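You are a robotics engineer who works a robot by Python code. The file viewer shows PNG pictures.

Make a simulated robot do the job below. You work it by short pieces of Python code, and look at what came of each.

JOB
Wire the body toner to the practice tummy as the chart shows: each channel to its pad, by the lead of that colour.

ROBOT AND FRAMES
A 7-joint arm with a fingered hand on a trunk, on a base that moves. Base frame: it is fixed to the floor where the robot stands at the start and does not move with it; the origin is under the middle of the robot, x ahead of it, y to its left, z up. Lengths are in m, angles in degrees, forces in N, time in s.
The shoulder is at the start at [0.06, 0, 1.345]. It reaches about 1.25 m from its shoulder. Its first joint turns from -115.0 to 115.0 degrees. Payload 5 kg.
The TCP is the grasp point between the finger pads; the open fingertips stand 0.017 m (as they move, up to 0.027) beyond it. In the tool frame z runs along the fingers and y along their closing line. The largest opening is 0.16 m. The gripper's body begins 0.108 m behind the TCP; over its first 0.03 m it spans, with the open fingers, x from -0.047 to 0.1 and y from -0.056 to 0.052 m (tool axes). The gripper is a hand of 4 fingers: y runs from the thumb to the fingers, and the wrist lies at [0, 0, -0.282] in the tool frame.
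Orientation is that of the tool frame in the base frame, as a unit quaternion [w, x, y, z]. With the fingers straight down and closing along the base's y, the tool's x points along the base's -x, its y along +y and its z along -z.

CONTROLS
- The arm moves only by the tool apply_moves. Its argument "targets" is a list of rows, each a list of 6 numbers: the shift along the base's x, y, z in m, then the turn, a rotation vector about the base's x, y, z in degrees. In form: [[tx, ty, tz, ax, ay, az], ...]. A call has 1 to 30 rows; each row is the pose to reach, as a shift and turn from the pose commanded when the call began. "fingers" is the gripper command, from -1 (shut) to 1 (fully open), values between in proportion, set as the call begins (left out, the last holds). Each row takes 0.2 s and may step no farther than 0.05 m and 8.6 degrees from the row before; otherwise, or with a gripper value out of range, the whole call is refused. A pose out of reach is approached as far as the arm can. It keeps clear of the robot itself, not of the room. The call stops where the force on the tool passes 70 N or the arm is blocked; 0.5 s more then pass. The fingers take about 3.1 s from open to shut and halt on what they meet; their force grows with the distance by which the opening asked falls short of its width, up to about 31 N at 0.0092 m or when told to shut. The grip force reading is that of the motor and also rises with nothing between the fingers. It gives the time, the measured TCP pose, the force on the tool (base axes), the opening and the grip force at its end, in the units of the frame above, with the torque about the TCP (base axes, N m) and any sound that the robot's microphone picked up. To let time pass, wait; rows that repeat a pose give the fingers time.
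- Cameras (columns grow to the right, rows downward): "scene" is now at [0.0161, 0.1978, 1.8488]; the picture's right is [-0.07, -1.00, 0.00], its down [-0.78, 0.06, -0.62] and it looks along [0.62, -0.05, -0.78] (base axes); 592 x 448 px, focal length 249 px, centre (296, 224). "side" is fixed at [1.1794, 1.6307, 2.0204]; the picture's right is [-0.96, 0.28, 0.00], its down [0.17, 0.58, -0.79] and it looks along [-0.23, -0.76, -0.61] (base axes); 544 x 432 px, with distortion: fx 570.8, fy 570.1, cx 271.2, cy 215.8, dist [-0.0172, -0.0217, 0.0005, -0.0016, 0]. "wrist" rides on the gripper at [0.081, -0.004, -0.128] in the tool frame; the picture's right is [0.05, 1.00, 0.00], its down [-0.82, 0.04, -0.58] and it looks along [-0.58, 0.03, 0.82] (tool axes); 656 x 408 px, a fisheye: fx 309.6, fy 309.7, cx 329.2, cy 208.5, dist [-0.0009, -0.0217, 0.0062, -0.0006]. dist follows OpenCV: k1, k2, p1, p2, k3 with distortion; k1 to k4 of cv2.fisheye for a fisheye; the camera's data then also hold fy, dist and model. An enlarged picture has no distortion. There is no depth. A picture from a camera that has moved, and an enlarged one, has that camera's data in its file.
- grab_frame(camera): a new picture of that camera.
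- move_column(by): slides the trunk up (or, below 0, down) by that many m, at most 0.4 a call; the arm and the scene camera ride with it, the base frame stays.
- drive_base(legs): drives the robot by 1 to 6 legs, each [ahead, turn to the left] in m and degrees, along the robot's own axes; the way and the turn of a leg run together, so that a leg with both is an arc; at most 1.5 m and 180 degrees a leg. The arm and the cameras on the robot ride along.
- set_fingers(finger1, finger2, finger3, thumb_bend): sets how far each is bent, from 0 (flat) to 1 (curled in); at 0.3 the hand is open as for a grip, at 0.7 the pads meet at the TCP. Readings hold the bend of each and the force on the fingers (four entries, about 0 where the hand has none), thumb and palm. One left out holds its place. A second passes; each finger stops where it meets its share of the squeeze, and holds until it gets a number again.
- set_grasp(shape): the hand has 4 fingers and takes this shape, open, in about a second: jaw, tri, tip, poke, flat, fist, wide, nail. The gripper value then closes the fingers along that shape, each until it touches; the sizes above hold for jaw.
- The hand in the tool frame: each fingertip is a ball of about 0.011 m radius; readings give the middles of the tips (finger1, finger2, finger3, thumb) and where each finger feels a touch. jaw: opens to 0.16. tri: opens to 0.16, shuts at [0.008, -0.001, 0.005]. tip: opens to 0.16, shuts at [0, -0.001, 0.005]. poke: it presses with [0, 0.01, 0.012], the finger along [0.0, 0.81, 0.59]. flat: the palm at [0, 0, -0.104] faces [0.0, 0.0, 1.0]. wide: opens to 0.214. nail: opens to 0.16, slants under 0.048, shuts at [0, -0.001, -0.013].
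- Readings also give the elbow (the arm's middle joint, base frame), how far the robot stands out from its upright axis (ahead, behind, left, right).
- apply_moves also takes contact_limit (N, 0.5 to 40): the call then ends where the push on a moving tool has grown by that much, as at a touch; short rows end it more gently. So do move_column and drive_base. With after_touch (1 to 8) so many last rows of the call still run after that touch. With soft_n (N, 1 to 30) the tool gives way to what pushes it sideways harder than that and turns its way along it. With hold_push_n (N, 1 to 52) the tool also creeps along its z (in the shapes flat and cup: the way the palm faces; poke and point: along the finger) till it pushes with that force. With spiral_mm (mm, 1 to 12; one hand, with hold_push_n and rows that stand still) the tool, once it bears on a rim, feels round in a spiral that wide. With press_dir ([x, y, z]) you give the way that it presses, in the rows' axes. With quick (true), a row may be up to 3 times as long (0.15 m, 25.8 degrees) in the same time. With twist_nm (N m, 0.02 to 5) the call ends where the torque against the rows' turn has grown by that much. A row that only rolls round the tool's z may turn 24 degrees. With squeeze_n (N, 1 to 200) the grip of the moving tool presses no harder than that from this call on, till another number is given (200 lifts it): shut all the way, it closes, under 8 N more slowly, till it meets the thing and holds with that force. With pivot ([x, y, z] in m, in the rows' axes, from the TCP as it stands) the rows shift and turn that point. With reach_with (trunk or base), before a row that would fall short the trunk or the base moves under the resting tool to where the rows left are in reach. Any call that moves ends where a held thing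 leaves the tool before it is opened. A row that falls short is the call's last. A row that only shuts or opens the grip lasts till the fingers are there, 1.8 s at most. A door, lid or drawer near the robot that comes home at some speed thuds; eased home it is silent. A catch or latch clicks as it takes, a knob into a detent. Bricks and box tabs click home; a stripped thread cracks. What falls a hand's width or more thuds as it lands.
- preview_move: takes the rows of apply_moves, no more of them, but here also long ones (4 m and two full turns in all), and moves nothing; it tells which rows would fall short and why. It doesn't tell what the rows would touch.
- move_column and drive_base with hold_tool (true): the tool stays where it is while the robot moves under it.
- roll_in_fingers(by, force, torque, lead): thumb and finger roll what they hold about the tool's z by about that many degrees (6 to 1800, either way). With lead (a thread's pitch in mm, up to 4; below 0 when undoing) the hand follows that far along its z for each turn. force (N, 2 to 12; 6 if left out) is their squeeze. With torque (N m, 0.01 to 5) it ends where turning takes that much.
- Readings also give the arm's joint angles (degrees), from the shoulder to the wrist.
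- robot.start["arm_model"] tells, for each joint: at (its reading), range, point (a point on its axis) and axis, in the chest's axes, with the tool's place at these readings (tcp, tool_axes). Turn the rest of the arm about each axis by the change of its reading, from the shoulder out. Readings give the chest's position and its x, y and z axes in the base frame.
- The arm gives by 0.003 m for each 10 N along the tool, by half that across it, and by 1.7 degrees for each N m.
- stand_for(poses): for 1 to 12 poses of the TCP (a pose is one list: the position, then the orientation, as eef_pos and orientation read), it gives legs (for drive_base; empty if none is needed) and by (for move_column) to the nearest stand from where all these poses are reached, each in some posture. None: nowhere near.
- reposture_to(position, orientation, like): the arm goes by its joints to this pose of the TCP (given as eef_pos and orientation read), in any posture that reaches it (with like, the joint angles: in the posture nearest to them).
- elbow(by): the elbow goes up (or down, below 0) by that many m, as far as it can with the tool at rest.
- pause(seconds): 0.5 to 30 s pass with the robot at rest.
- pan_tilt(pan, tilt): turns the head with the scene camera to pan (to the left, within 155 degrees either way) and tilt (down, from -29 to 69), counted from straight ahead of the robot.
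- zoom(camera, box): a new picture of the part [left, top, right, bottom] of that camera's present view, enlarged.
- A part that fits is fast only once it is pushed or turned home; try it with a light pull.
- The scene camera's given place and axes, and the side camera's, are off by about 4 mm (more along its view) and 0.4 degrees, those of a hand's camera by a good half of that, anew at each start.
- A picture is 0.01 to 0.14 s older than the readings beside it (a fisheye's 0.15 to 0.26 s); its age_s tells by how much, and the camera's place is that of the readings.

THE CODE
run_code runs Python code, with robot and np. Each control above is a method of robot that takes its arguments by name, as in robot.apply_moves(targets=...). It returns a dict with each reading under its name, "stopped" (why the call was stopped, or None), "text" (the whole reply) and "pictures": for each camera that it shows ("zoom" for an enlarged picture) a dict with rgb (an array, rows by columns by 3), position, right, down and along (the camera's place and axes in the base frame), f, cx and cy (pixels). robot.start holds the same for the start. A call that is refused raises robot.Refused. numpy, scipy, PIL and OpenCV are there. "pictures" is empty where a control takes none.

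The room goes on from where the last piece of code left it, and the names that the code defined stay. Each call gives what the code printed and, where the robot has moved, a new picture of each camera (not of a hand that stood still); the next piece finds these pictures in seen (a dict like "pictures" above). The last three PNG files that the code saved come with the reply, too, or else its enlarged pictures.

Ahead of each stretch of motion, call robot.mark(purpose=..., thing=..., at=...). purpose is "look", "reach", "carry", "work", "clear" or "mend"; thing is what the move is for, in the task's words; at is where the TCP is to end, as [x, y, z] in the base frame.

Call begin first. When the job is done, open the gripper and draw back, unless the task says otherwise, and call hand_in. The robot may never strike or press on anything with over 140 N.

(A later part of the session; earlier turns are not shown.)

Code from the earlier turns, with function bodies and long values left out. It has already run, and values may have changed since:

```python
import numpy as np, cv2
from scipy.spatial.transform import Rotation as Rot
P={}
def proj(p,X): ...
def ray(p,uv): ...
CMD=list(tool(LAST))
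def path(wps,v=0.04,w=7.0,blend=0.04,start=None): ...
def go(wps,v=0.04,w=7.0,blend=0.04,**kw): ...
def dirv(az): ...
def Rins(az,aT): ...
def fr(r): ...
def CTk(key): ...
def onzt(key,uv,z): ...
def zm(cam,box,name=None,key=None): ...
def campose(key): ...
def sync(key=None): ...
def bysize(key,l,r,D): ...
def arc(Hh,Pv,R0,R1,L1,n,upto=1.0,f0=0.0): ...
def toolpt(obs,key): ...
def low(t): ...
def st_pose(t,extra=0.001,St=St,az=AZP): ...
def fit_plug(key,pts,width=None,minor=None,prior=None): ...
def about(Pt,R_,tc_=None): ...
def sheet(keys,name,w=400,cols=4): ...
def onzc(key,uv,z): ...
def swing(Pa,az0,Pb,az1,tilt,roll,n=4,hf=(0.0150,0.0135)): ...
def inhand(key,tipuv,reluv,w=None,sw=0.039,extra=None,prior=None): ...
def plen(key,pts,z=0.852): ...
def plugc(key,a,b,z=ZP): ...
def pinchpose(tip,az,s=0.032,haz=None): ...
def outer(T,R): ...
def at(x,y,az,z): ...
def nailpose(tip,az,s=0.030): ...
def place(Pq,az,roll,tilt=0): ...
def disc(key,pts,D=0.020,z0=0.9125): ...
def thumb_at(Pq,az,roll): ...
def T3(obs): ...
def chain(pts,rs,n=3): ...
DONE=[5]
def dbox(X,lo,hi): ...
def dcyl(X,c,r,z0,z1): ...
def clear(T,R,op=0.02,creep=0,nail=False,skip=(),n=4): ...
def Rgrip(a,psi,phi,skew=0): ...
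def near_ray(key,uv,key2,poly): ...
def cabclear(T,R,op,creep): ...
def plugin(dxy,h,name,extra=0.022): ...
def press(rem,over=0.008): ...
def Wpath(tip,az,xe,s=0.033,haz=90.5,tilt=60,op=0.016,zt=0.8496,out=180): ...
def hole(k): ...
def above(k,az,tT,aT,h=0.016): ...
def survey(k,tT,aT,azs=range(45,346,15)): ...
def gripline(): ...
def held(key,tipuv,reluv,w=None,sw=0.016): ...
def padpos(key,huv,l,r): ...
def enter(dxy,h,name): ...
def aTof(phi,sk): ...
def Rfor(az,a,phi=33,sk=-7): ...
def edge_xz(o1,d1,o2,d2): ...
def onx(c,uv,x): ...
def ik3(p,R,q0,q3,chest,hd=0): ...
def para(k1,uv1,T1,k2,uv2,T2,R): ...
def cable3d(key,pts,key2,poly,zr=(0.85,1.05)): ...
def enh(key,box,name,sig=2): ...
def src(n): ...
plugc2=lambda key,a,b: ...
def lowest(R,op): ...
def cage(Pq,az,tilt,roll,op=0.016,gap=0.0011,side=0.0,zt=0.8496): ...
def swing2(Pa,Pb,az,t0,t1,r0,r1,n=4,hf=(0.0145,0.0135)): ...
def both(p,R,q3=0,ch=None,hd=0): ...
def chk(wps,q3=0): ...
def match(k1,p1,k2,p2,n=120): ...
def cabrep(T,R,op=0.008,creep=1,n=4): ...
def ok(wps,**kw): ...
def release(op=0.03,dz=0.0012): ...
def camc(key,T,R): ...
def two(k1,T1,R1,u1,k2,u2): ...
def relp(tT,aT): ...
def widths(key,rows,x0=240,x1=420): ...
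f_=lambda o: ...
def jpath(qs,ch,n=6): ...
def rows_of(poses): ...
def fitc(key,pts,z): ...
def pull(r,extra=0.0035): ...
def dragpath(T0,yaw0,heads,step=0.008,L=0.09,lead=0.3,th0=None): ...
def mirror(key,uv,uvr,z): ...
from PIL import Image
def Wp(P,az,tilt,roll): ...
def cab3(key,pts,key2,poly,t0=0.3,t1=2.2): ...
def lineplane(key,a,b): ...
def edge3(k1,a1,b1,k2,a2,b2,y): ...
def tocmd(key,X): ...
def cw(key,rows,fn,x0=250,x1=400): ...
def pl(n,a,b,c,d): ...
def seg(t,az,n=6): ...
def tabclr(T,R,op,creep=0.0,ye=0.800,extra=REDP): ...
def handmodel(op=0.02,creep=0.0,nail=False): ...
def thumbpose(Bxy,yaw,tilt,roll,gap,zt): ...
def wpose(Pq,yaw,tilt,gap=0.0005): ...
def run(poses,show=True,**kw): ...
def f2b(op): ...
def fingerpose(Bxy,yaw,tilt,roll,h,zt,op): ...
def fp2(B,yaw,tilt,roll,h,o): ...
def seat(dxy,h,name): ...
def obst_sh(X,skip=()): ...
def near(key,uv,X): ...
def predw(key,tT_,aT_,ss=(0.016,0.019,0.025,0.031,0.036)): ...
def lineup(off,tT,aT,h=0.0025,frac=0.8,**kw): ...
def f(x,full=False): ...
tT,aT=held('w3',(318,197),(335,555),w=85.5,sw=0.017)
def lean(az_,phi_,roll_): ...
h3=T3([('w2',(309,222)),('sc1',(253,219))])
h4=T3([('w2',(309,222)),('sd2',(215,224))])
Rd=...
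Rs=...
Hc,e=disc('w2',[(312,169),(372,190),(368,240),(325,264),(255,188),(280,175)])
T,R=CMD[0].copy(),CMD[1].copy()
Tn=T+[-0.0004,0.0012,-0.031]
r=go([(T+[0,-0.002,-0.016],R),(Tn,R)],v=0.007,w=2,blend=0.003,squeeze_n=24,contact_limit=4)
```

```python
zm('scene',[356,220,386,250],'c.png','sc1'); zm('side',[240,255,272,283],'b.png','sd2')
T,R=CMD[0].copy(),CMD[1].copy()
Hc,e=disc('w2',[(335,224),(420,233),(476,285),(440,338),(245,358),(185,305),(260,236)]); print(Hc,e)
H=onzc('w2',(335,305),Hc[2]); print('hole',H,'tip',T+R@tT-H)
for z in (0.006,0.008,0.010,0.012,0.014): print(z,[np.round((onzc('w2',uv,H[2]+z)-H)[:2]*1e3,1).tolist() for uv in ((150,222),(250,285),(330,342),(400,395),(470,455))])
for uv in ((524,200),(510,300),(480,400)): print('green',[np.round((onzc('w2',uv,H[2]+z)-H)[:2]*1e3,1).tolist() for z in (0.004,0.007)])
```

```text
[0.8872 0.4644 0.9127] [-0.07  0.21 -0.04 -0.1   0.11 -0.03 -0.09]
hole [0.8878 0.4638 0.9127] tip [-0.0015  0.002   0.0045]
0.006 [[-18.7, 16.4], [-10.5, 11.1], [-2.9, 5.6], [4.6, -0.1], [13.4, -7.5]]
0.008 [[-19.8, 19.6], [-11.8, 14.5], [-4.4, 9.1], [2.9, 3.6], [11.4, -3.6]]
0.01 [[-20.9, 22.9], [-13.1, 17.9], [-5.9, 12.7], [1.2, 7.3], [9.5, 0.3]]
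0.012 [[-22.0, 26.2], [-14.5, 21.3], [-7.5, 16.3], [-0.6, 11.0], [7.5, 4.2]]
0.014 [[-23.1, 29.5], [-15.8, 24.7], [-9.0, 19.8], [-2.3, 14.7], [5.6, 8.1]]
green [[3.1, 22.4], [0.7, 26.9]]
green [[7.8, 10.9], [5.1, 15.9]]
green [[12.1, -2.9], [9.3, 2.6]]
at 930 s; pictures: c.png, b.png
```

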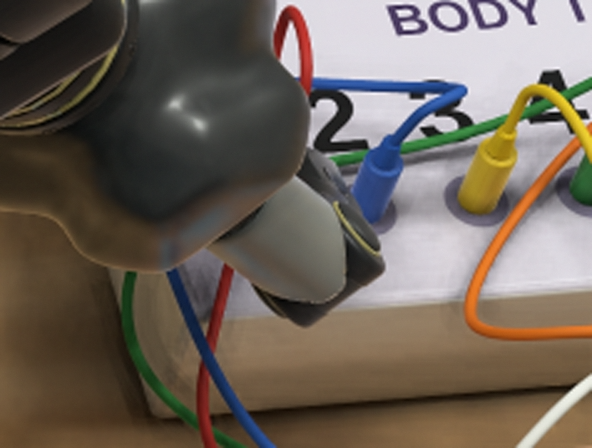

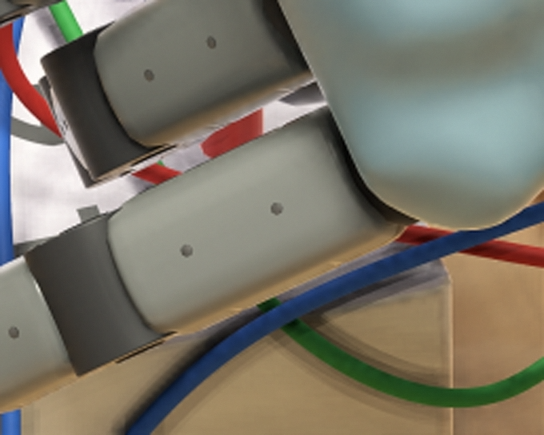

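```python
im=P['w2']['rgb'][190:530,220:450].astype(float)
g=np.clip((im-60)*2.4,0,255).astype(np.uint8); Image.fromarray(g).resize((690,1020),Image.BICUBIC).save('a.png')
print('tip by held model',proj(CTk('w2'),tT),'front',proj(CTk('w2'),tT-0.014*aT))
zm('wrist',[260,90,400,250],'b.png','w3')
print(R@aT)
```

```text
tip by held model [[329.0339 348.1011]] front [[338.2521 542.179 ]]
[-0.  0. -1.]
at 930 s; pictures: a.png, b.png
```

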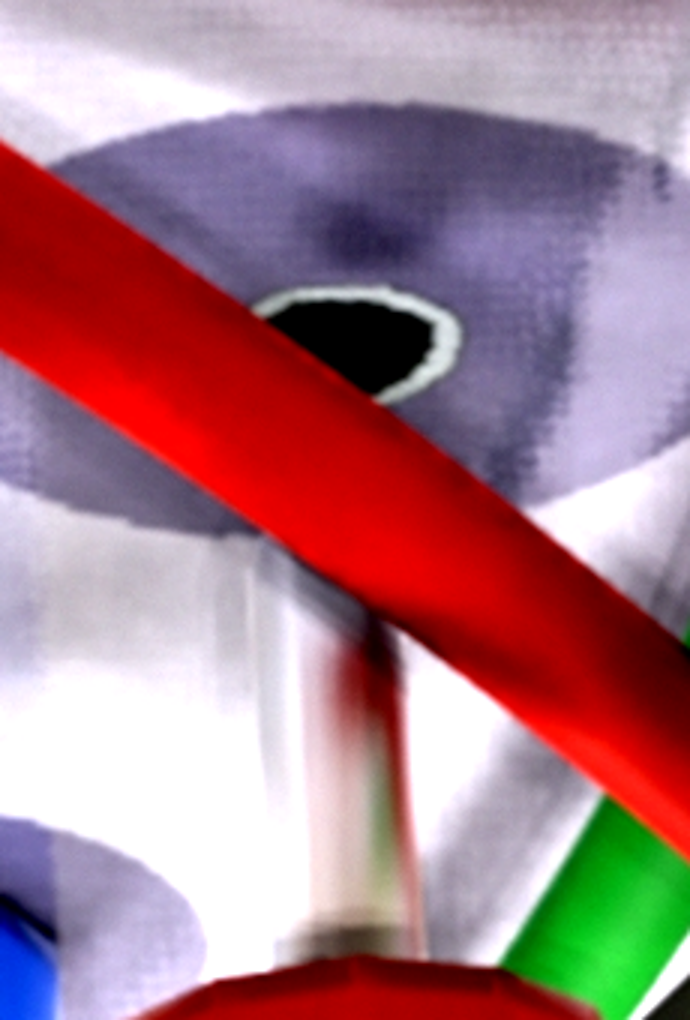

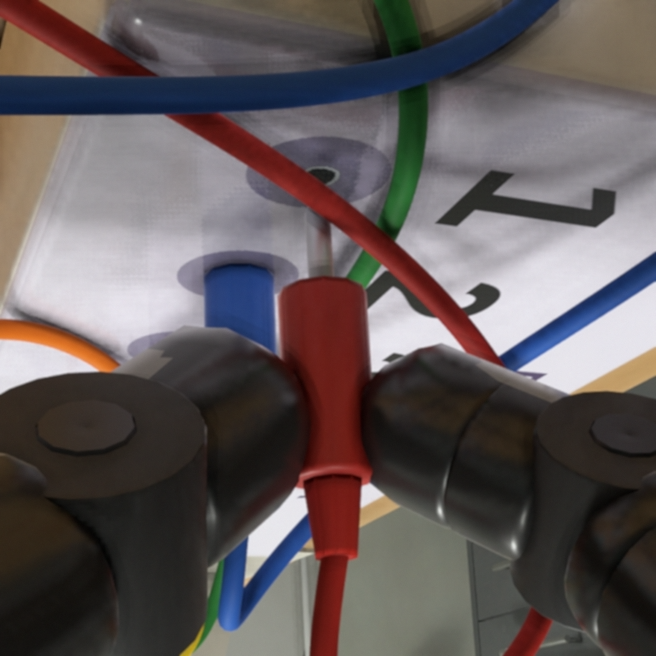

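```python
dxy=0.0006*dirv(16)[:2]-0.0002*dirv(106)[:2]
r,dep=enter(dxy,0.004,'red plug into socket 1')
zm('wrist',[295,100,360,165],'a.png','w2'); zm('wrist',[240,60,430,230],'c.png','w1')
```

```text
t 930.8 stop: None | pos [0.8859, 0.4693, 0.9456] F [1.1, 0.1, 1.3]  Tq [-0.04, -0.02, 0.01]
   bend [0.27, 0.69, 0.27, 0.68] ff [0.0, 21.4, 0.0, 0.1, 21.1, 0.0] q [-36.3, 68.6, -43.9, 118.8, 6.7, -6.5, -6.7]
   > touch: [-, [-0.0008, 0.0054, 0.0051], -, [0.0002, -0.0059, 0.0032]]
   > joints allow a turn about the tool's z of: [270.0, -250.0]
depth 4.0 mm [0.0, 21.4, 0.0, 0.1, 21.1, 0.0]
at 931 s; pictures: scene, wrist, side, a.png, c.png
```

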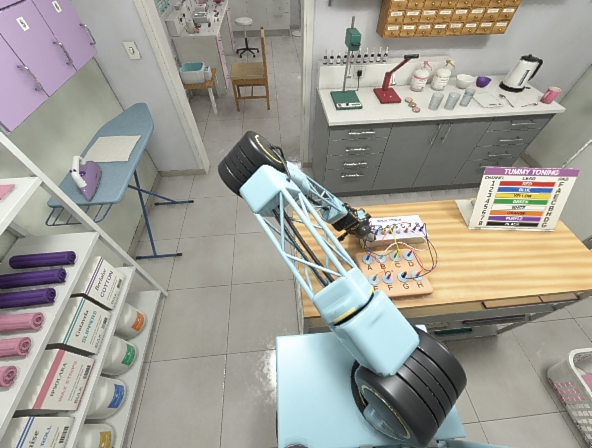

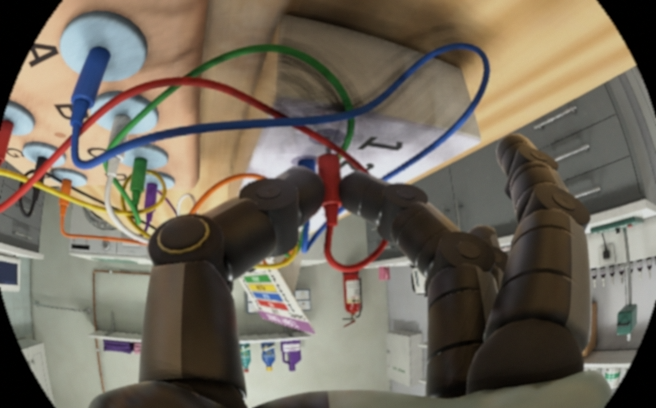

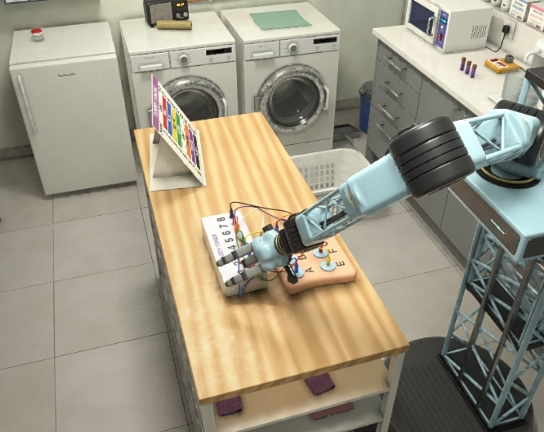

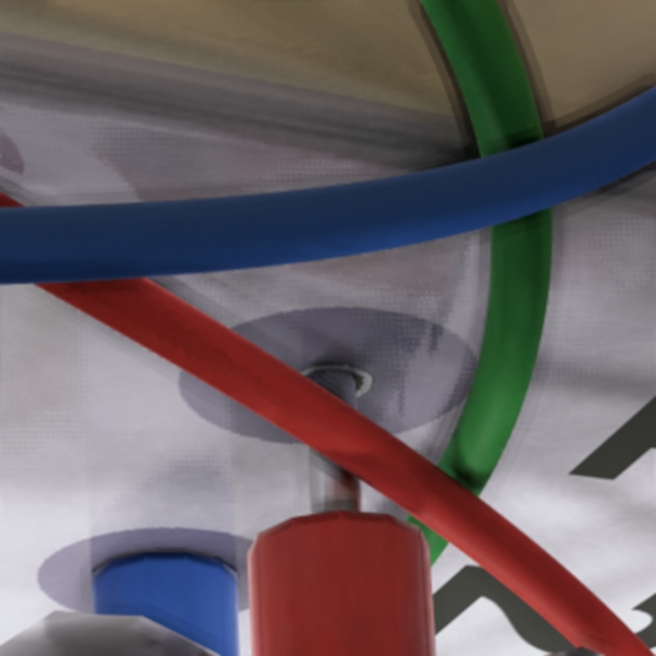

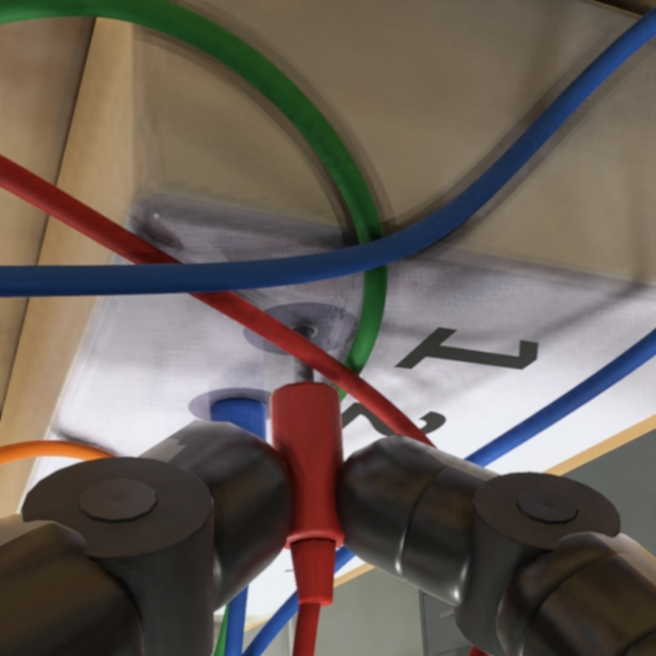

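```python
T,R=CMD[0].copy(),CMD[1].copy(); tw=T+R@tT
def tw_pose(deg,dz=0):
    R2=Rot.from_rotvec([0,0,np.radians(deg)]).as_matrix()@R; return tw+[0,0,dz]-R2@tT,R2
for deg in (10,15,20):
    p,R_=tw_pose(deg,-0.0115); print(deg,clear(p,R_,0.008,creep=1,n=4),clear(p,R_,0.022,creep=0,n=4))
ps=[tw_pose(d) for d in (2,5.5,9,12.5,15,16)]
if robot.preview_move(targets=rows_of(ps))['text'].startswith('every'):
    robot.mark(purpose='work',thing='red plug in socket 1: twist its cable clear of the shoulder',at=[float(x) for x in ps[-1][0]])
    r=run(ps,contact_limit=4,squeeze_n=24); fr(r)
    zm('wrist',[295,100,360,165],'a.png','w2'); zm('wrist',[240,60,430,230],'c.png','w1')
```

```text
10 [(-0.1, 'th', 'toner'), (5.0, 'f2', 'toner'), (12.7, 'th', 'plug2'), (27.2, 'f1', 'toner')] [(-0.7, 'th', 'toner'), (5.6, 'f2', 'toner'), (13.7, 'th', 'plug2'), (35.0, 'f2', 'plug2')]
15 [(-0.1, 'th', 'toner'), (5.0, 'f2', 'toner'), (11.3, 'th', 'plug2'), (30.7, 'f2', 'plug2')] [(-0.7, 'th', 'toner'), (5.6, 'f2', 'toner'), (11.3, 'th', 'plug2'), (36.2, 'f2', 'plug2')]
20 [(-0.1, 'th', 'toner'), (5.0, 'f2', 'toner'), (10.2, 'th', 'plug2'), (31.5, 'f2', 'plug2')] [(-0.7, 'th', 'toner'), (5.6, 'f2', 'toner'), (9.0, 'th', 'plug2'), (36.4, 'th', 'plugB')]
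t 932.3 stop: None | pos [0.8843, 0.4687, 0.9469] F [-0.2, 0.1, -0.1]  Tq [0.01, -0.01, 0.0]
   bend [0.27, 0.69, 0.27, 0.68] ff [0.0, 21.3, 0.0, 0.1, 21.4, 0.0] q [-32.0, 66.1, -41.0, 124.4, 1.7, -23.0, -17.8]
   > touch: [-, [-0.0007, 0.0047, 0.0056], -, [0.0001, -0.006, 0.0058]]
   > joints allow a turn about the tool's z of: [330.0, -150.0]
932.3 tip op 0.0084 bend [0.27, 0.69, 0.27, 0.68] tips [[0.0305, 0.0941, 0.0038], [-0.0002, 0.0131, 0.0064], [-0.0301, 0.0945, 0.0051], [-0.0007, -0.0153, 0.0023]] ff [0.0, 21.3, 0.0, 0.1, 21.4, 0.0]
at 932 s; pictures: scene, wrist, side, a.png, c.png
```

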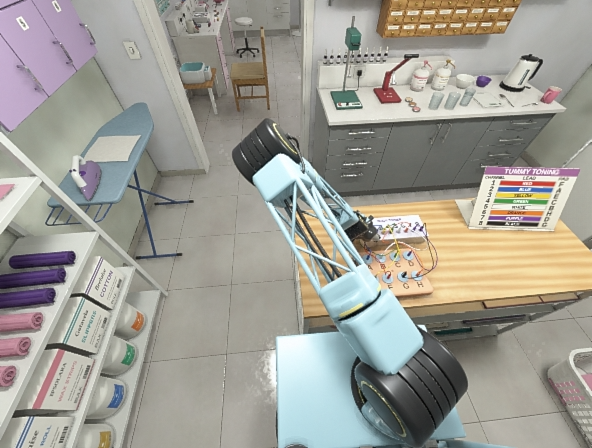

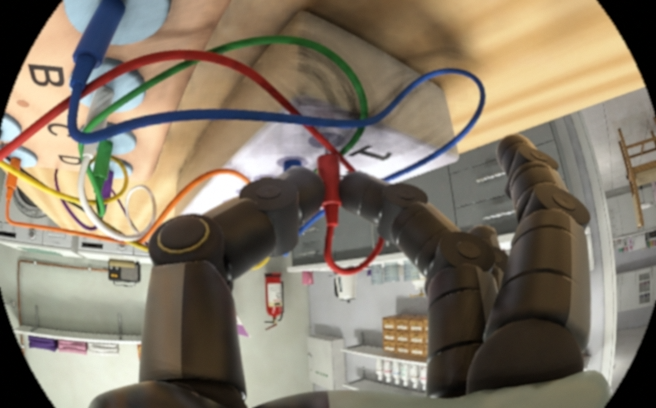

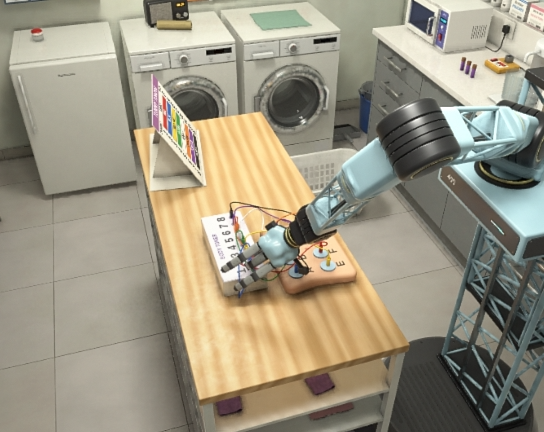

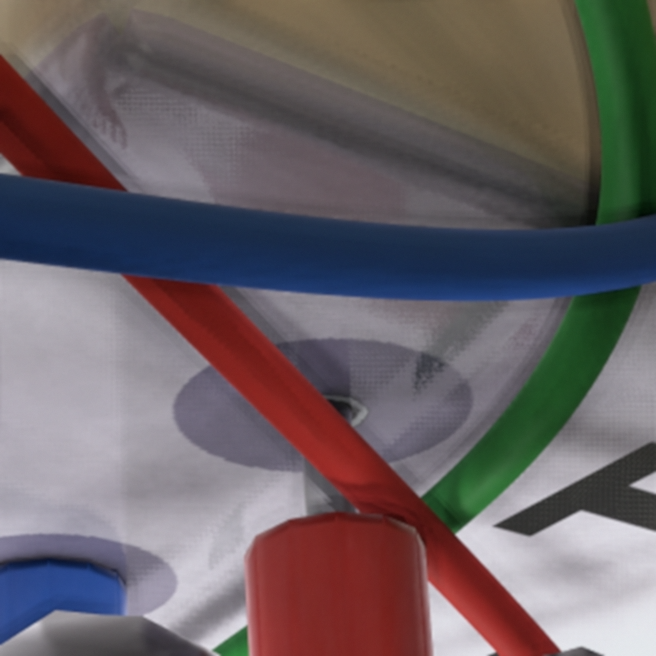

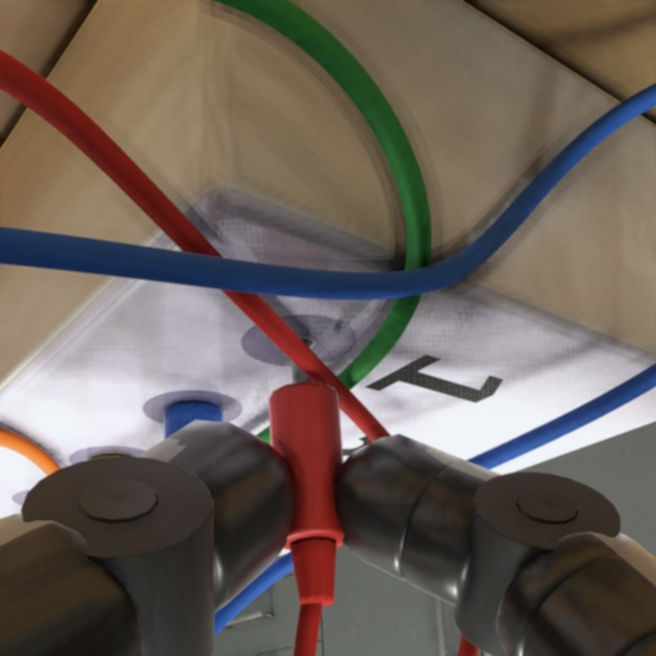

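```python
c=CTk('w2')
def rel_pts(Rm,huv,pts,z):
    def hit(uv,zz):
        o,d=ray(c,uv); o=Rm@o; d=Rm@d; return o+d*((zz-o[2])/d[2])
    zt_=(Rm@tT)[2]+0.0035
    H=hit(huv,zt_); return np.array([hit(uv,zt_+z)-H for uv in pts])[:,:2]*1e3
A=[(130,300),(230,357),(333,422),(420,485),(480,528)]; Bp=[(170,290),(250,362),(328,436),(390,497),(450,566)]
for z in (0.003,0.004,0.005,0.006,0.007,0.008,0.009):
    a_=rel_pts(R,(335,383),A,z); b_=rel_pts(CMD[1],(328,412),Bp,z)
    def dist(Q):
        Q=np.concatenate([np.linspace(Q[i],Q[i+1],50) for i in range(len(Q)-1)]); i=np.linalg.norm(Q,axis=1).argmin(); return np.round(Q[i],1),round(np.linalg.norm(Q[i]),1)
    print(z,dist(a_),dist(b_),np.round(a_[[0,-1]]).tolist(),np.round(b_[[0,-1]]).tolist())
zm('side',[240,255,272,283],'b.png','sd2'); zm('scene',[356,220,386,250],'c.png','sc1')
```

```text
0.003 (array([-0., -0.]), np.float64(0.0)) (array([0.5, 0.8]), np.float64(0.9)) [[-18.0, 12.0], [17.0, -13.0]] [[-22.0, 12.0], [20.0, -11.0]]
0.004 (array([0.7, 0.7]), np.float64(1.0)) (array([0.9, 1.5]), np.float64(1.7)) [[-19.0, 14.0], [15.0, -11.0]] [[-23.0, 14.0], [18.0, -9.0]]
0.005 (array([1.2, 1.6]), np.float64(2.0)) (array([1.2, 2.2]), np.float64(2.5)) [[-19.0, 15.0], [14.0, -9.0]] [[-24.0, 15.0], [17.0, -7.0]]
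0.006 (array([1.8, 2.4]), np.float64(3.0)) (array([1.5, 2.9]), np.float64(3.3)) [[-20.0, 17.0], [13.0, -7.0]] [[-25.0, 17.0], [15.0, -5.0]]
0.007 (array([2.4, 3.2]), np.float64(4.0)) (array([2. , 3.6]), np.float64(4.1)) [[-20.0, 19.0], [12.0, -4.0]] [[-26.0, 18.0], [13.0, -4.0]]
0.008 (array([3.1, 4. ]), np.float64(5.0)) (array([2.5, 4.1]), np.float64(4.8)) [[-21.0, 21.0], [11.0, -2.0]] [[-27.0, 20.0], [12.0, -2.0]]
0.009 (array([3.7, 4.8]), np.float64(6.0)) (array([2.8, 4.7]), np.float64(5.5)) [[-21.0, 22.0], [10.0, -0.0]] [[-28.0, 21.0], [10.0, 0.0]]
at 932 s; pictures: b.png, c.png
```

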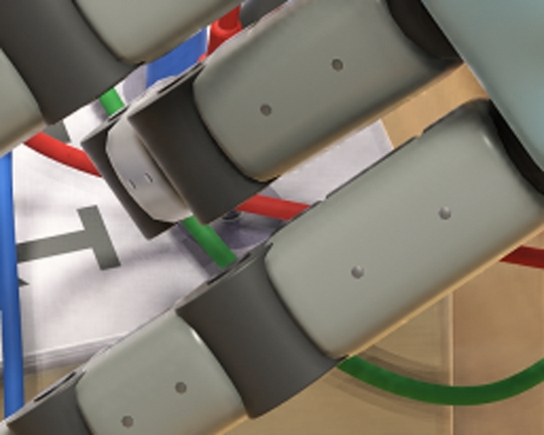

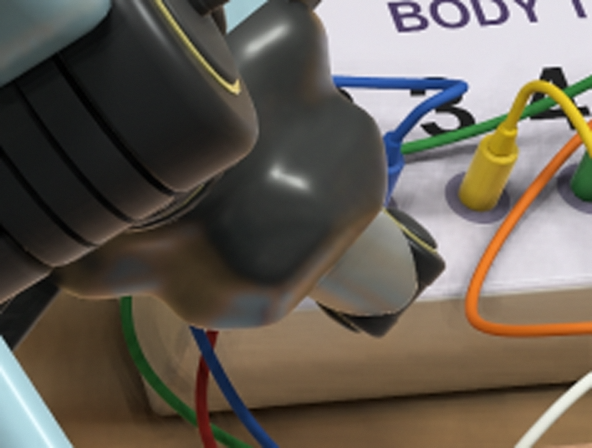

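```python
T,R=CMD[0].copy(),CMD[1].copy(); Tin=T.copy(); Rin=R.copy()
up=0.0068; dn=dirv(58)
robot.mark(purpose='mend',thing='red cable: sweep it clear of socket 1',at=[float(x) for x in T+[0,0,up]+0.014*dn])
ps=[(T+[0,0,0.003],R),(T+[0,0,up],R),(T+[0,0,up],R)]
r=run(ps,squeeze_n=24,show=False); print(r['stopped'],r['wrist_force'])
zm('wrist',[295,100,360,165],'b.png','w4')
if not r['stopped'] and abs(r['wrist_force'][2])<2.5:
    r=run([(T+[0,0,up]+d*dn,R) for d in (0.002,0.006,0.010,0.013,0.014)],contact_limit=2.5,squeeze_n=24); fr(r)
    zm('wrist',[285,90,370,175],'a.png','w2'); zm('wrist',[240,60,430,230],'c.png','w1')
```

```text
None [1.1, 0.6, -0.2]
t 934.4 stop: None | pos [0.8897, 0.4813, 0.9516] F [0.1, 0.4, 0.2]  Tq [0.0, 0.0, -0.03]
   bend [0.27, 0.69, 0.27, 0.68] ff [0.0, 21.1, 0.0, 0.0, 21.2, 0.0] q [-33.4, 65.4, -41.3, 124.0, 2.3, -21.2, -17.8]
   > touch: [-, [-0.0015, 0.0046, 0.0056], -, [0.0001, -0.0065, 0.0055]]
   > joints allow a turn about the tool's z of: [330.0, -160.0]
934.4 tip op 0.0084 bend [0.27, 0.69, 0.27, 0.68] tips [[0.0305, 0.0941, 0.0038], [-0.0002, 0.0131, 0.0064], [-0.0301, 0.0945, 0.0051], [-0.0007, -0.0153, 0.0023]] ff [0.0, 21.1, 0.0, 0.0, 21.2, 0.0]
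at 934 s; pictures: scene, wrist, side, b.png, a.png, c.png
```

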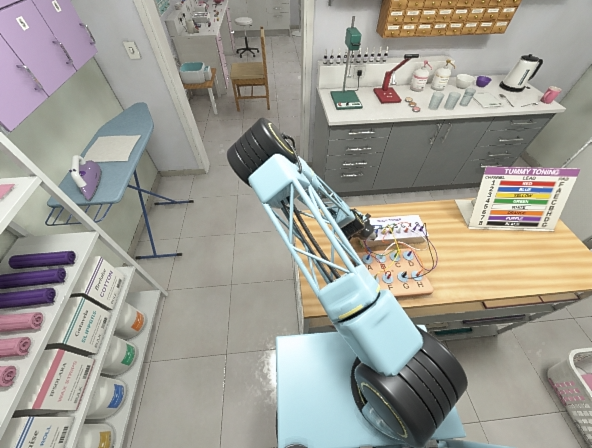

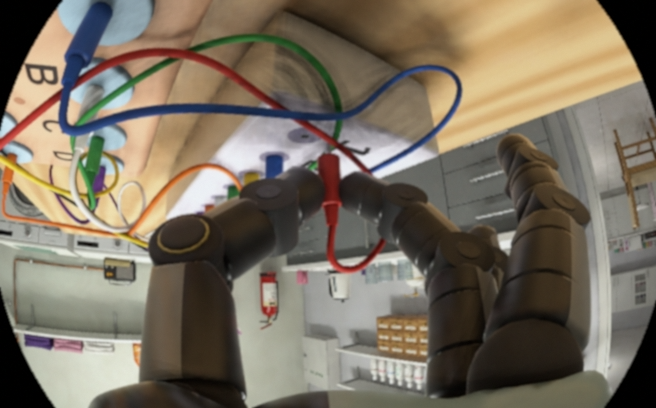

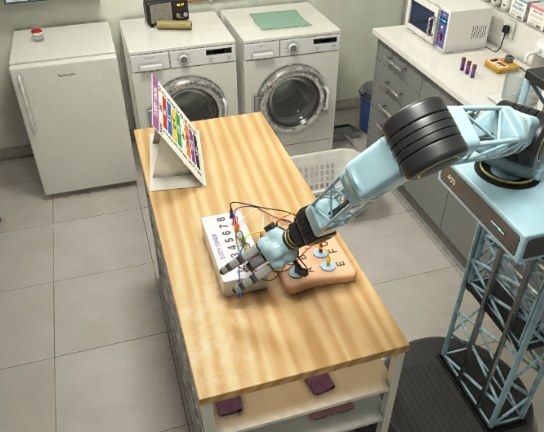

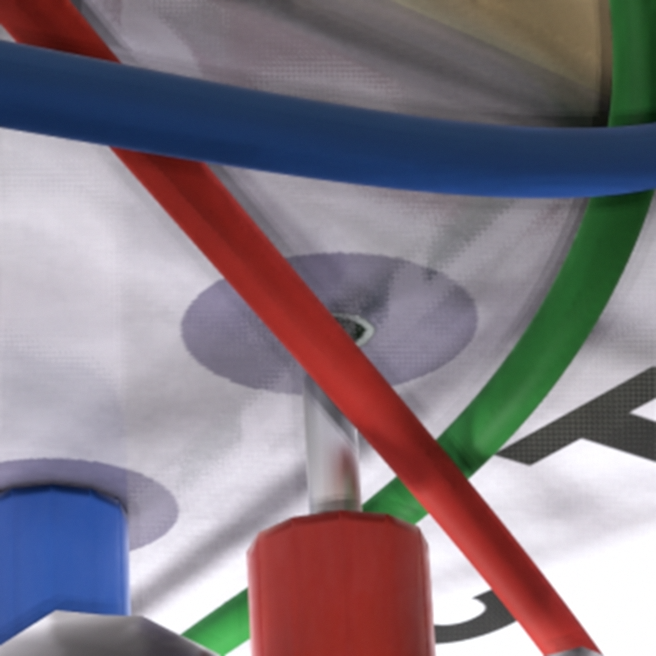

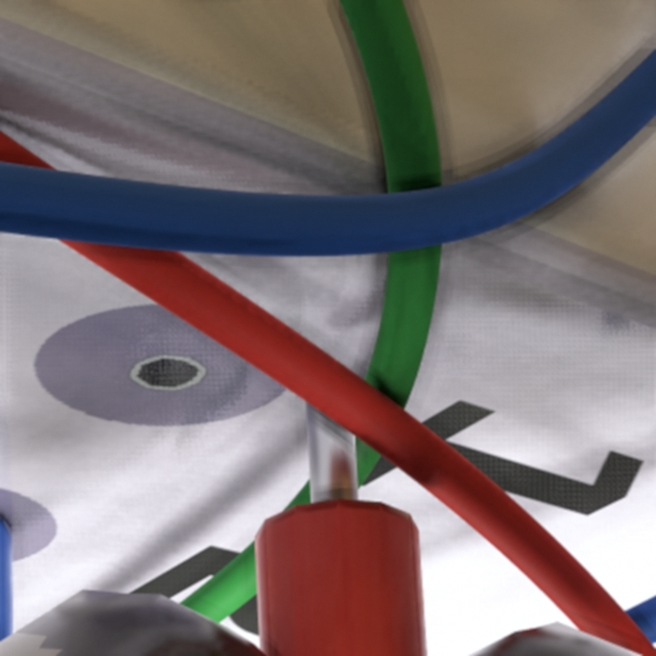

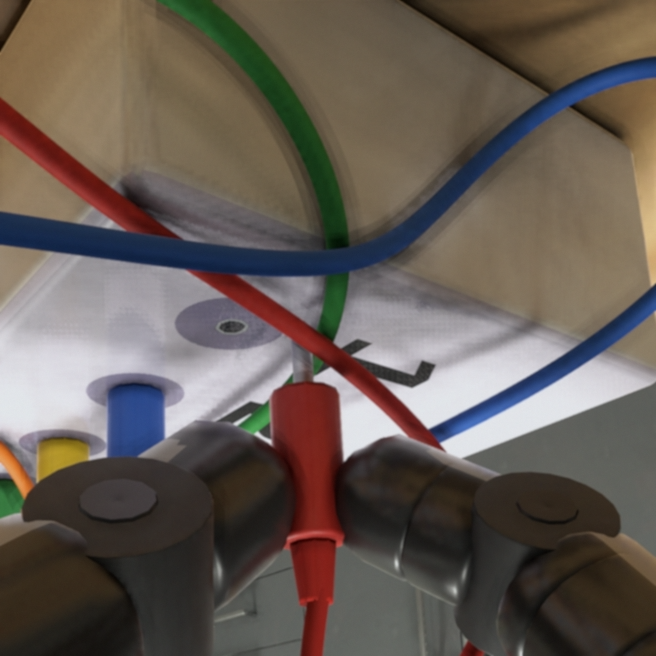

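```python
T,R=CMD[0].copy(),CMD[1].copy()
robot.mark(purpose='carry',thing='red plug to socket 1',at=[float(x) for x in Tin+[0,0,up]])
r=run([(Tin+[0,0,up]+d*dn,R) for d in (0.012,0.008,0.004,0.001,0.0)],contact_limit=2.5,squeeze_n=24); fr(r)
zm('wrist',[295,100,360,165],'a.png','w2'); zm('wrist',[240,60,430,230],'c.png','w1'); zm('side',[240,255,272,283],'b.png','sd2')
```

```text
t 935.8 stop: None | pos [0.8846, 0.4694, 0.9524] F [0.4, 0.1, 0.6]  Tq [0.0, -0.01, 0.0]
   bend [0.27, 0.69, 0.27, 0.68] ff [0.0, 21.2, 0.0, 0.0, 21.1, 0.0] q [-32.1, 65.2, -41.2, 124.8, 1.4, -22.6, -18.1]
   > touch: [-, [0.0003, 0.0056, 0.0055], -, [-0.0011, -0.006, 0.0054]]
   > joints allow a turn about the tool's z of: [330.0, -160.0]
935.8 tip op 0.0084 bend [0.27, 0.69, 0.27, 0.68] tips [[0.0305, 0.0941, 0.0038], [-0.0002, 0.0131, 0.0064], [-0.0301, 0.0945, 0.0051], [-0.0007, -0.0153, 0.0023]] ff [0.0, 21.2, 0.0, 0.0, 21.1, 0.0]
at 936 s; pictures: scene, wrist, side, a.png, c.png, b.png
```

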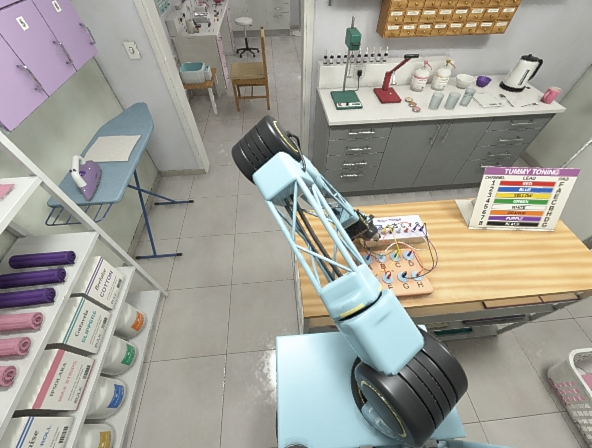

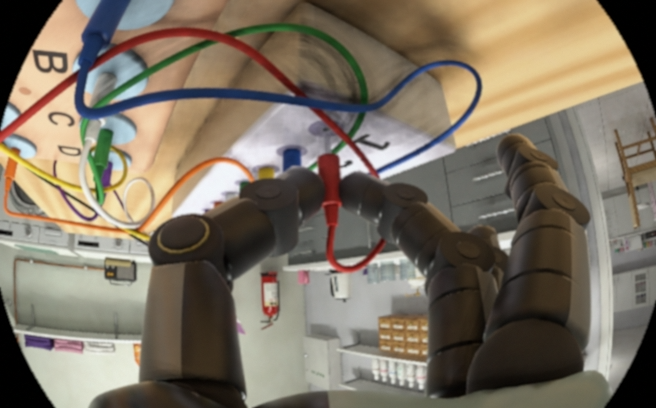

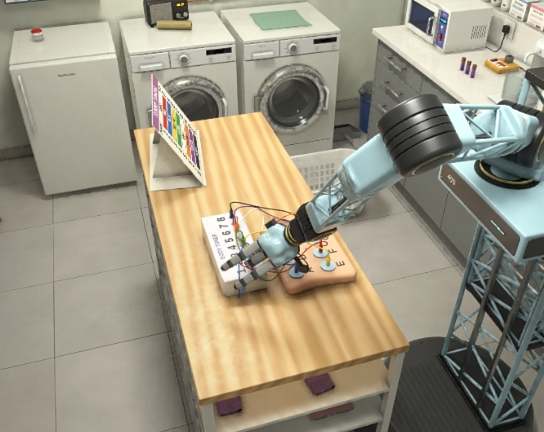

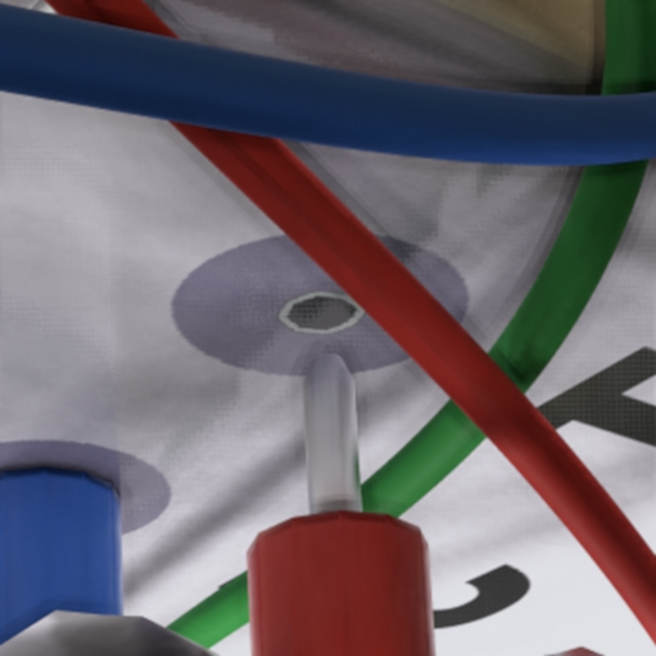

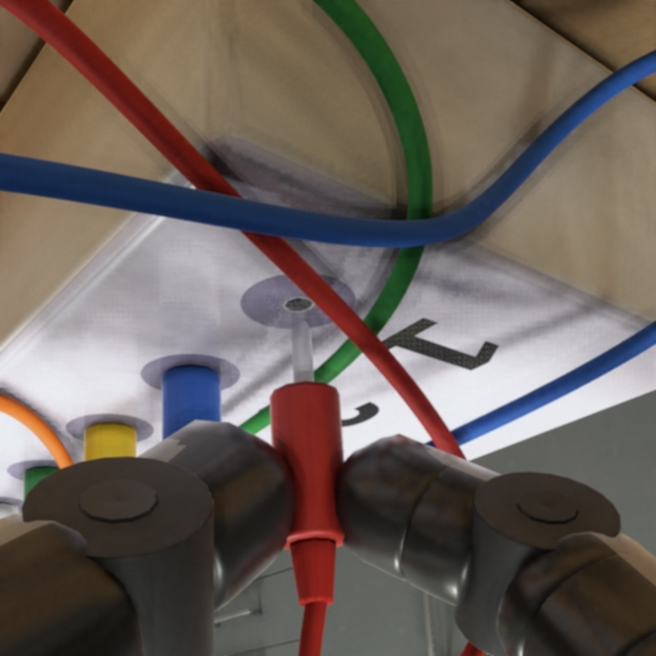

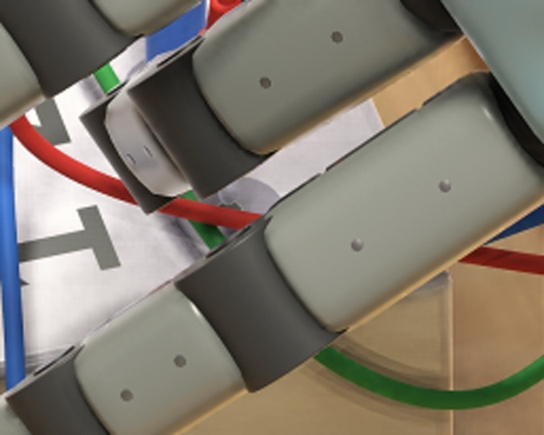

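```python
c=CTk('w2'); dmin=[]
for nm,pts,zs in (('red',[(230,155),(300,218),(370,283),(440,355),(510,428),(580,515)],(0.006,0.008)),('green',[(600,220),(550,325),(490,400),(440,452),(380,502),(230,610)],(0.004,0.006,0.008))):
    for z in zs:
        d_=dist(rel_pts(CMD[1],(321,313),pts,z)); print(nm,z,d_); dmin.append(d_[1])
if min(dmin)>7.6:
    r=seat(-0.0004*dirv(32)[:2],0.003,'red plug into socket 1')
    zm('wrist',[270,100,390,240],'b.png','w3')
```

```text
red 0.006 (array([3.9, 7.7]), np.float64(8.6))
red 0.008 (array([4.5, 9. ]), np.float64(10.0))
green 0.004 (array([10.8,  4.1]), np.float64(11.6))
green 0.006 (array([9.4, 2.9]), np.float64(9.8))
green 0.008 (array([7.7, 2.3]), np.float64(8.0))
t 937.0 stop: None | pos [0.8849, 0.4693, 0.9464] F [-0.3, -0.4, 2.3]  Tq [-0.02, 0.03, 0.0]
   bend [0.27, 0.69, 0.27, 0.68] ff [0.0, 21.1, 0.0, 0.0, 21.9, 0.0] q [-31.9, 66.0, -41.0, 124.4, 1.7, -22.9, -17.9]
   > touch: [-, [-0.0011, 0.005, 0.0054], -, [-0.0002, -0.0058, 0.005]]
   > joints allow a turn about the tool's z of: [330.0, -150.0]
depth 4.0 mm [0.0, 21.1, 0.0, 0.0, 21.9, 0.0]
t 938.4 stop: None | pos [0.8844, 0.4686, 0.9334] F [0.4, -1.3, 17.9]  Tq [-0.06, 0.01, 0.0]
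   bend [0.27, 0.69, 0.27, 0.68] ff [0.1, 24.5, 0.1, 0.1, 25.4, 0.0] q [-31.9, 67.7, -40.6, 123.7, 2.6, -23.7, -17.5]
   > touch: [-, [-0.0014, 0.0065, 0.0057], -, [0.0, -0.0061, 0.0039]]
   > joints allow a turn about the tool's z of: [320.0, -140.0]
   > heard: snap
938.4 tip op 0.0093 bend [0.27, 0.69, 0.27, 0.68] tips [[0.0305, 0.0941, 0.0038], [-0.0003, 0.0135, 0.0058], [-0.0301, 0.0945, 0.0051], [-0.0007, -0.0153, 0.0023]] ff [0.1, 24.5, 0.1, 0.1, 25.4, 0.0]
pull [0.4, -0.3, -7.6] None []
939.3 tip op 0.0077 bend [0.27, 0.69, 0.27, 0.68] tips [[0.0305, 0.0941, 0.0038], [-0.0008, 0.0127, 0.0059], [-0.0301, 0.0945, 0.0051], [-0.0003, -0.016, 0.0029]] ff [0.1, 19.8, 0.0, 0.0, 20.1, 0.0]
at 939 s; pictures: scene, wrist, side, b.png
```

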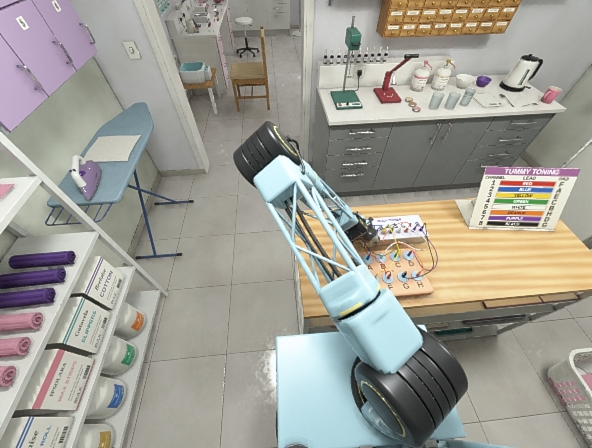

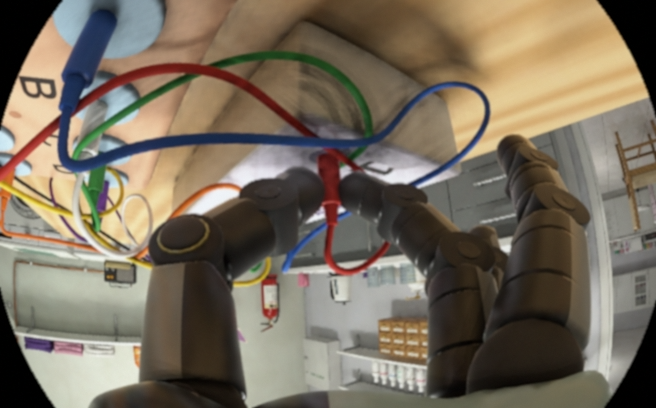

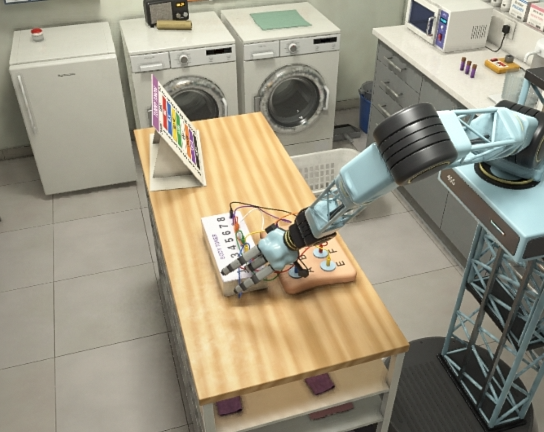

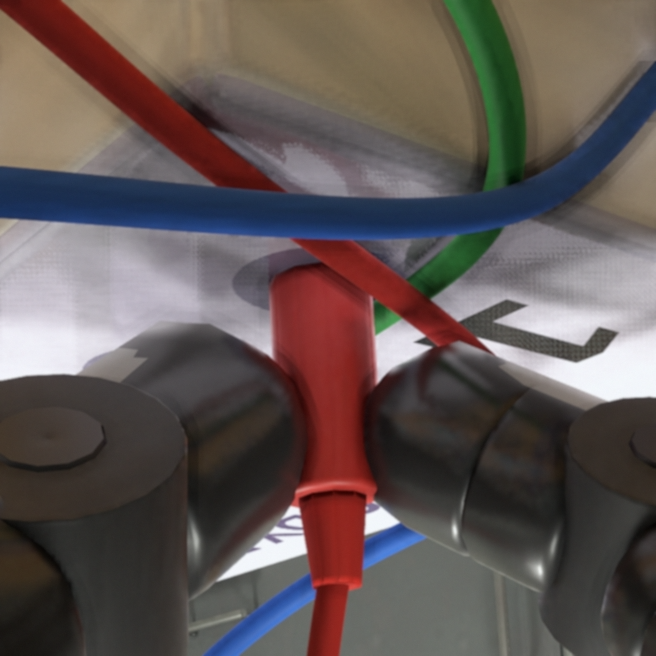

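```python
DONE.append(1)
T,R=CMD[0].copy(),CMD[1].copy()
T1=T-[0,0,0.002]-0.03*R[:,2]+[0,0,0.008]; T2=T-0.07*R[:,2]+[0,0,0.045]; Te=np.array([0.72,0.77,1.11])
wps=[(T1,R),(T2,R),(Te,Rins(118,aTof(36,-4)))]
ps=path(wps,v=0.03,blend=0.015); k=[i for i,(p,_) in enumerate(ps) if p[2]>1.02][0]+1
if ok(wps,v=0.03,blend=0.015):
    robot.mark(purpose='clear',thing='red plug in socket 1',at=[float(x) for x in Te])
    r=release(op=0.022,dz=0.0025); fr(r)
    r=run(ps[:k]); fr(r)
    zm('side',[205,215,305,305],'c.png','sd2')
```

```text
every row is in reach
940.4 tip op 0.0209 bend [0.22, 0.66, 0.21, 0.65] tips [[0.0294, 0.1009, 0.0012], [-0.0002, 0.0195, 0.0054], [-0.0304, 0.1017, 0.001], [0.0003, -0.022, 0.0027]] ff [0.1, 0.0, 0.0, 0.0, 0.1, 0.0]
t 941.9 stop: None | pos [0.8575, 0.5, 1.0194] F [0.7, -0.6, 0.4]  Tq [0.0, -0.02, 0.03]
   bend [0.02, 0.65, 0.02, 0.65] ff [0.1, 0.0, 0.0, 0.0, 0.0, 0.0] q [-38.2, 56.8, -44.9, 131.5, 1.0, -19.6, -19.7]
   > joints allow a turn about the tool's z of: [330.0, -190.0]
941.9 tip op 0.0225 bend [0.02, 0.65, 0.02, 0.65] tips [[0.0295, 0.1236, -0.0148], [0.0004, 0.0216, 0.0051], [-0.0302, 0.1243, -0.0152], [-0.0003, -0.0243, 0.0037]] ff [0.1, 0.0, 0.0, 0.0, 0.0, 0.0]
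at 942 s; pictures: scene, wrist, side, c.png
```

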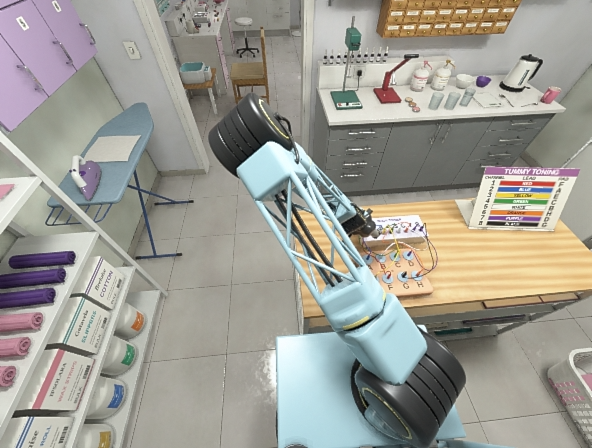

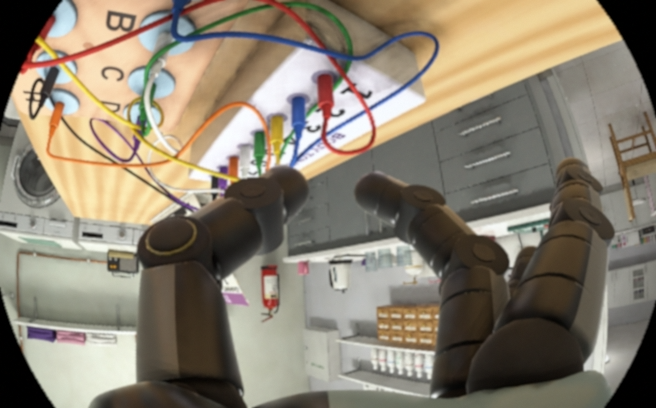

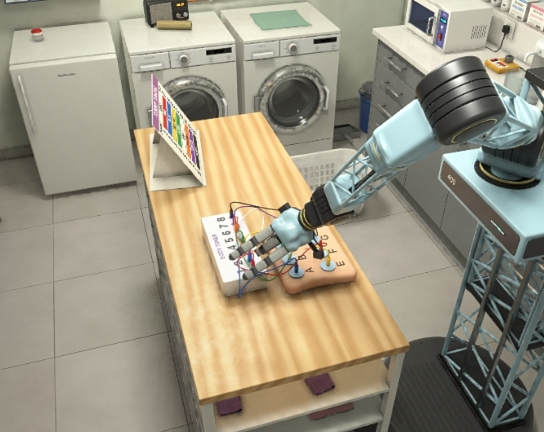

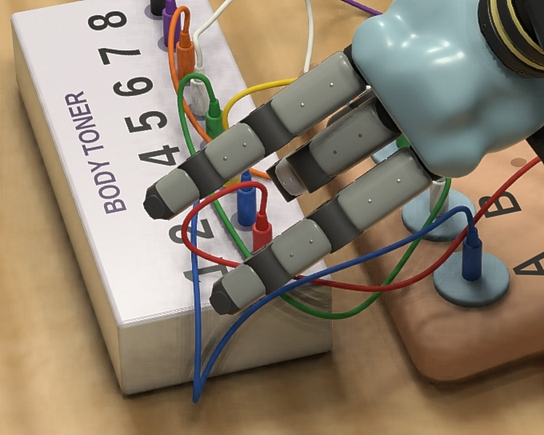

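```python
w=[wps[-1]]
if ok(w,v=0.03):
    r=go(w,v=0.025,fingers=1); fr(r); print(r['elbow'])
    zm('side',[205,190,365,305],'a.png','sd1'); zm('scene',[345,205,445,305],'b.png','sc1'); zm('scene',[470,160,585,235],'c.png','sc2')
```

```text
every row is in reach
t 945.3 stop: None | pos [0.7193, 0.7705, 1.1091] F [-0.2, 0.3, 0.5]  Tq [-0.01, 0.0, -0.03]
   bend [0.02, 0.3, 0.02, 0.3] ff [0.0, 0.0, 0.0, 0.1, 0.1, 0.1] q [-87.8, 47.9, -60.2, 138.4, 15.6, 13.9, -7.9]
   > joints allow a turn about the tool's z of: [230.0, -240.0]
945.3 tip op 0.1594 bend [0.02, 0.3, 0.02, 0.3] tips [[0.0295, 0.1236, -0.0148], [0.0007, 0.0915, 0.0068], [-0.0302, 0.1243, -0.0152], [-0.0003, -0.0928, 0.0034]] ff [0.0, 0.0, 0.0, 0.1, 0.1, 0.1]
[0.3313, 1.0361, 1.6697]
at 945 s; pictures: scene, wrist, side, a.png, b.png, c.png
```

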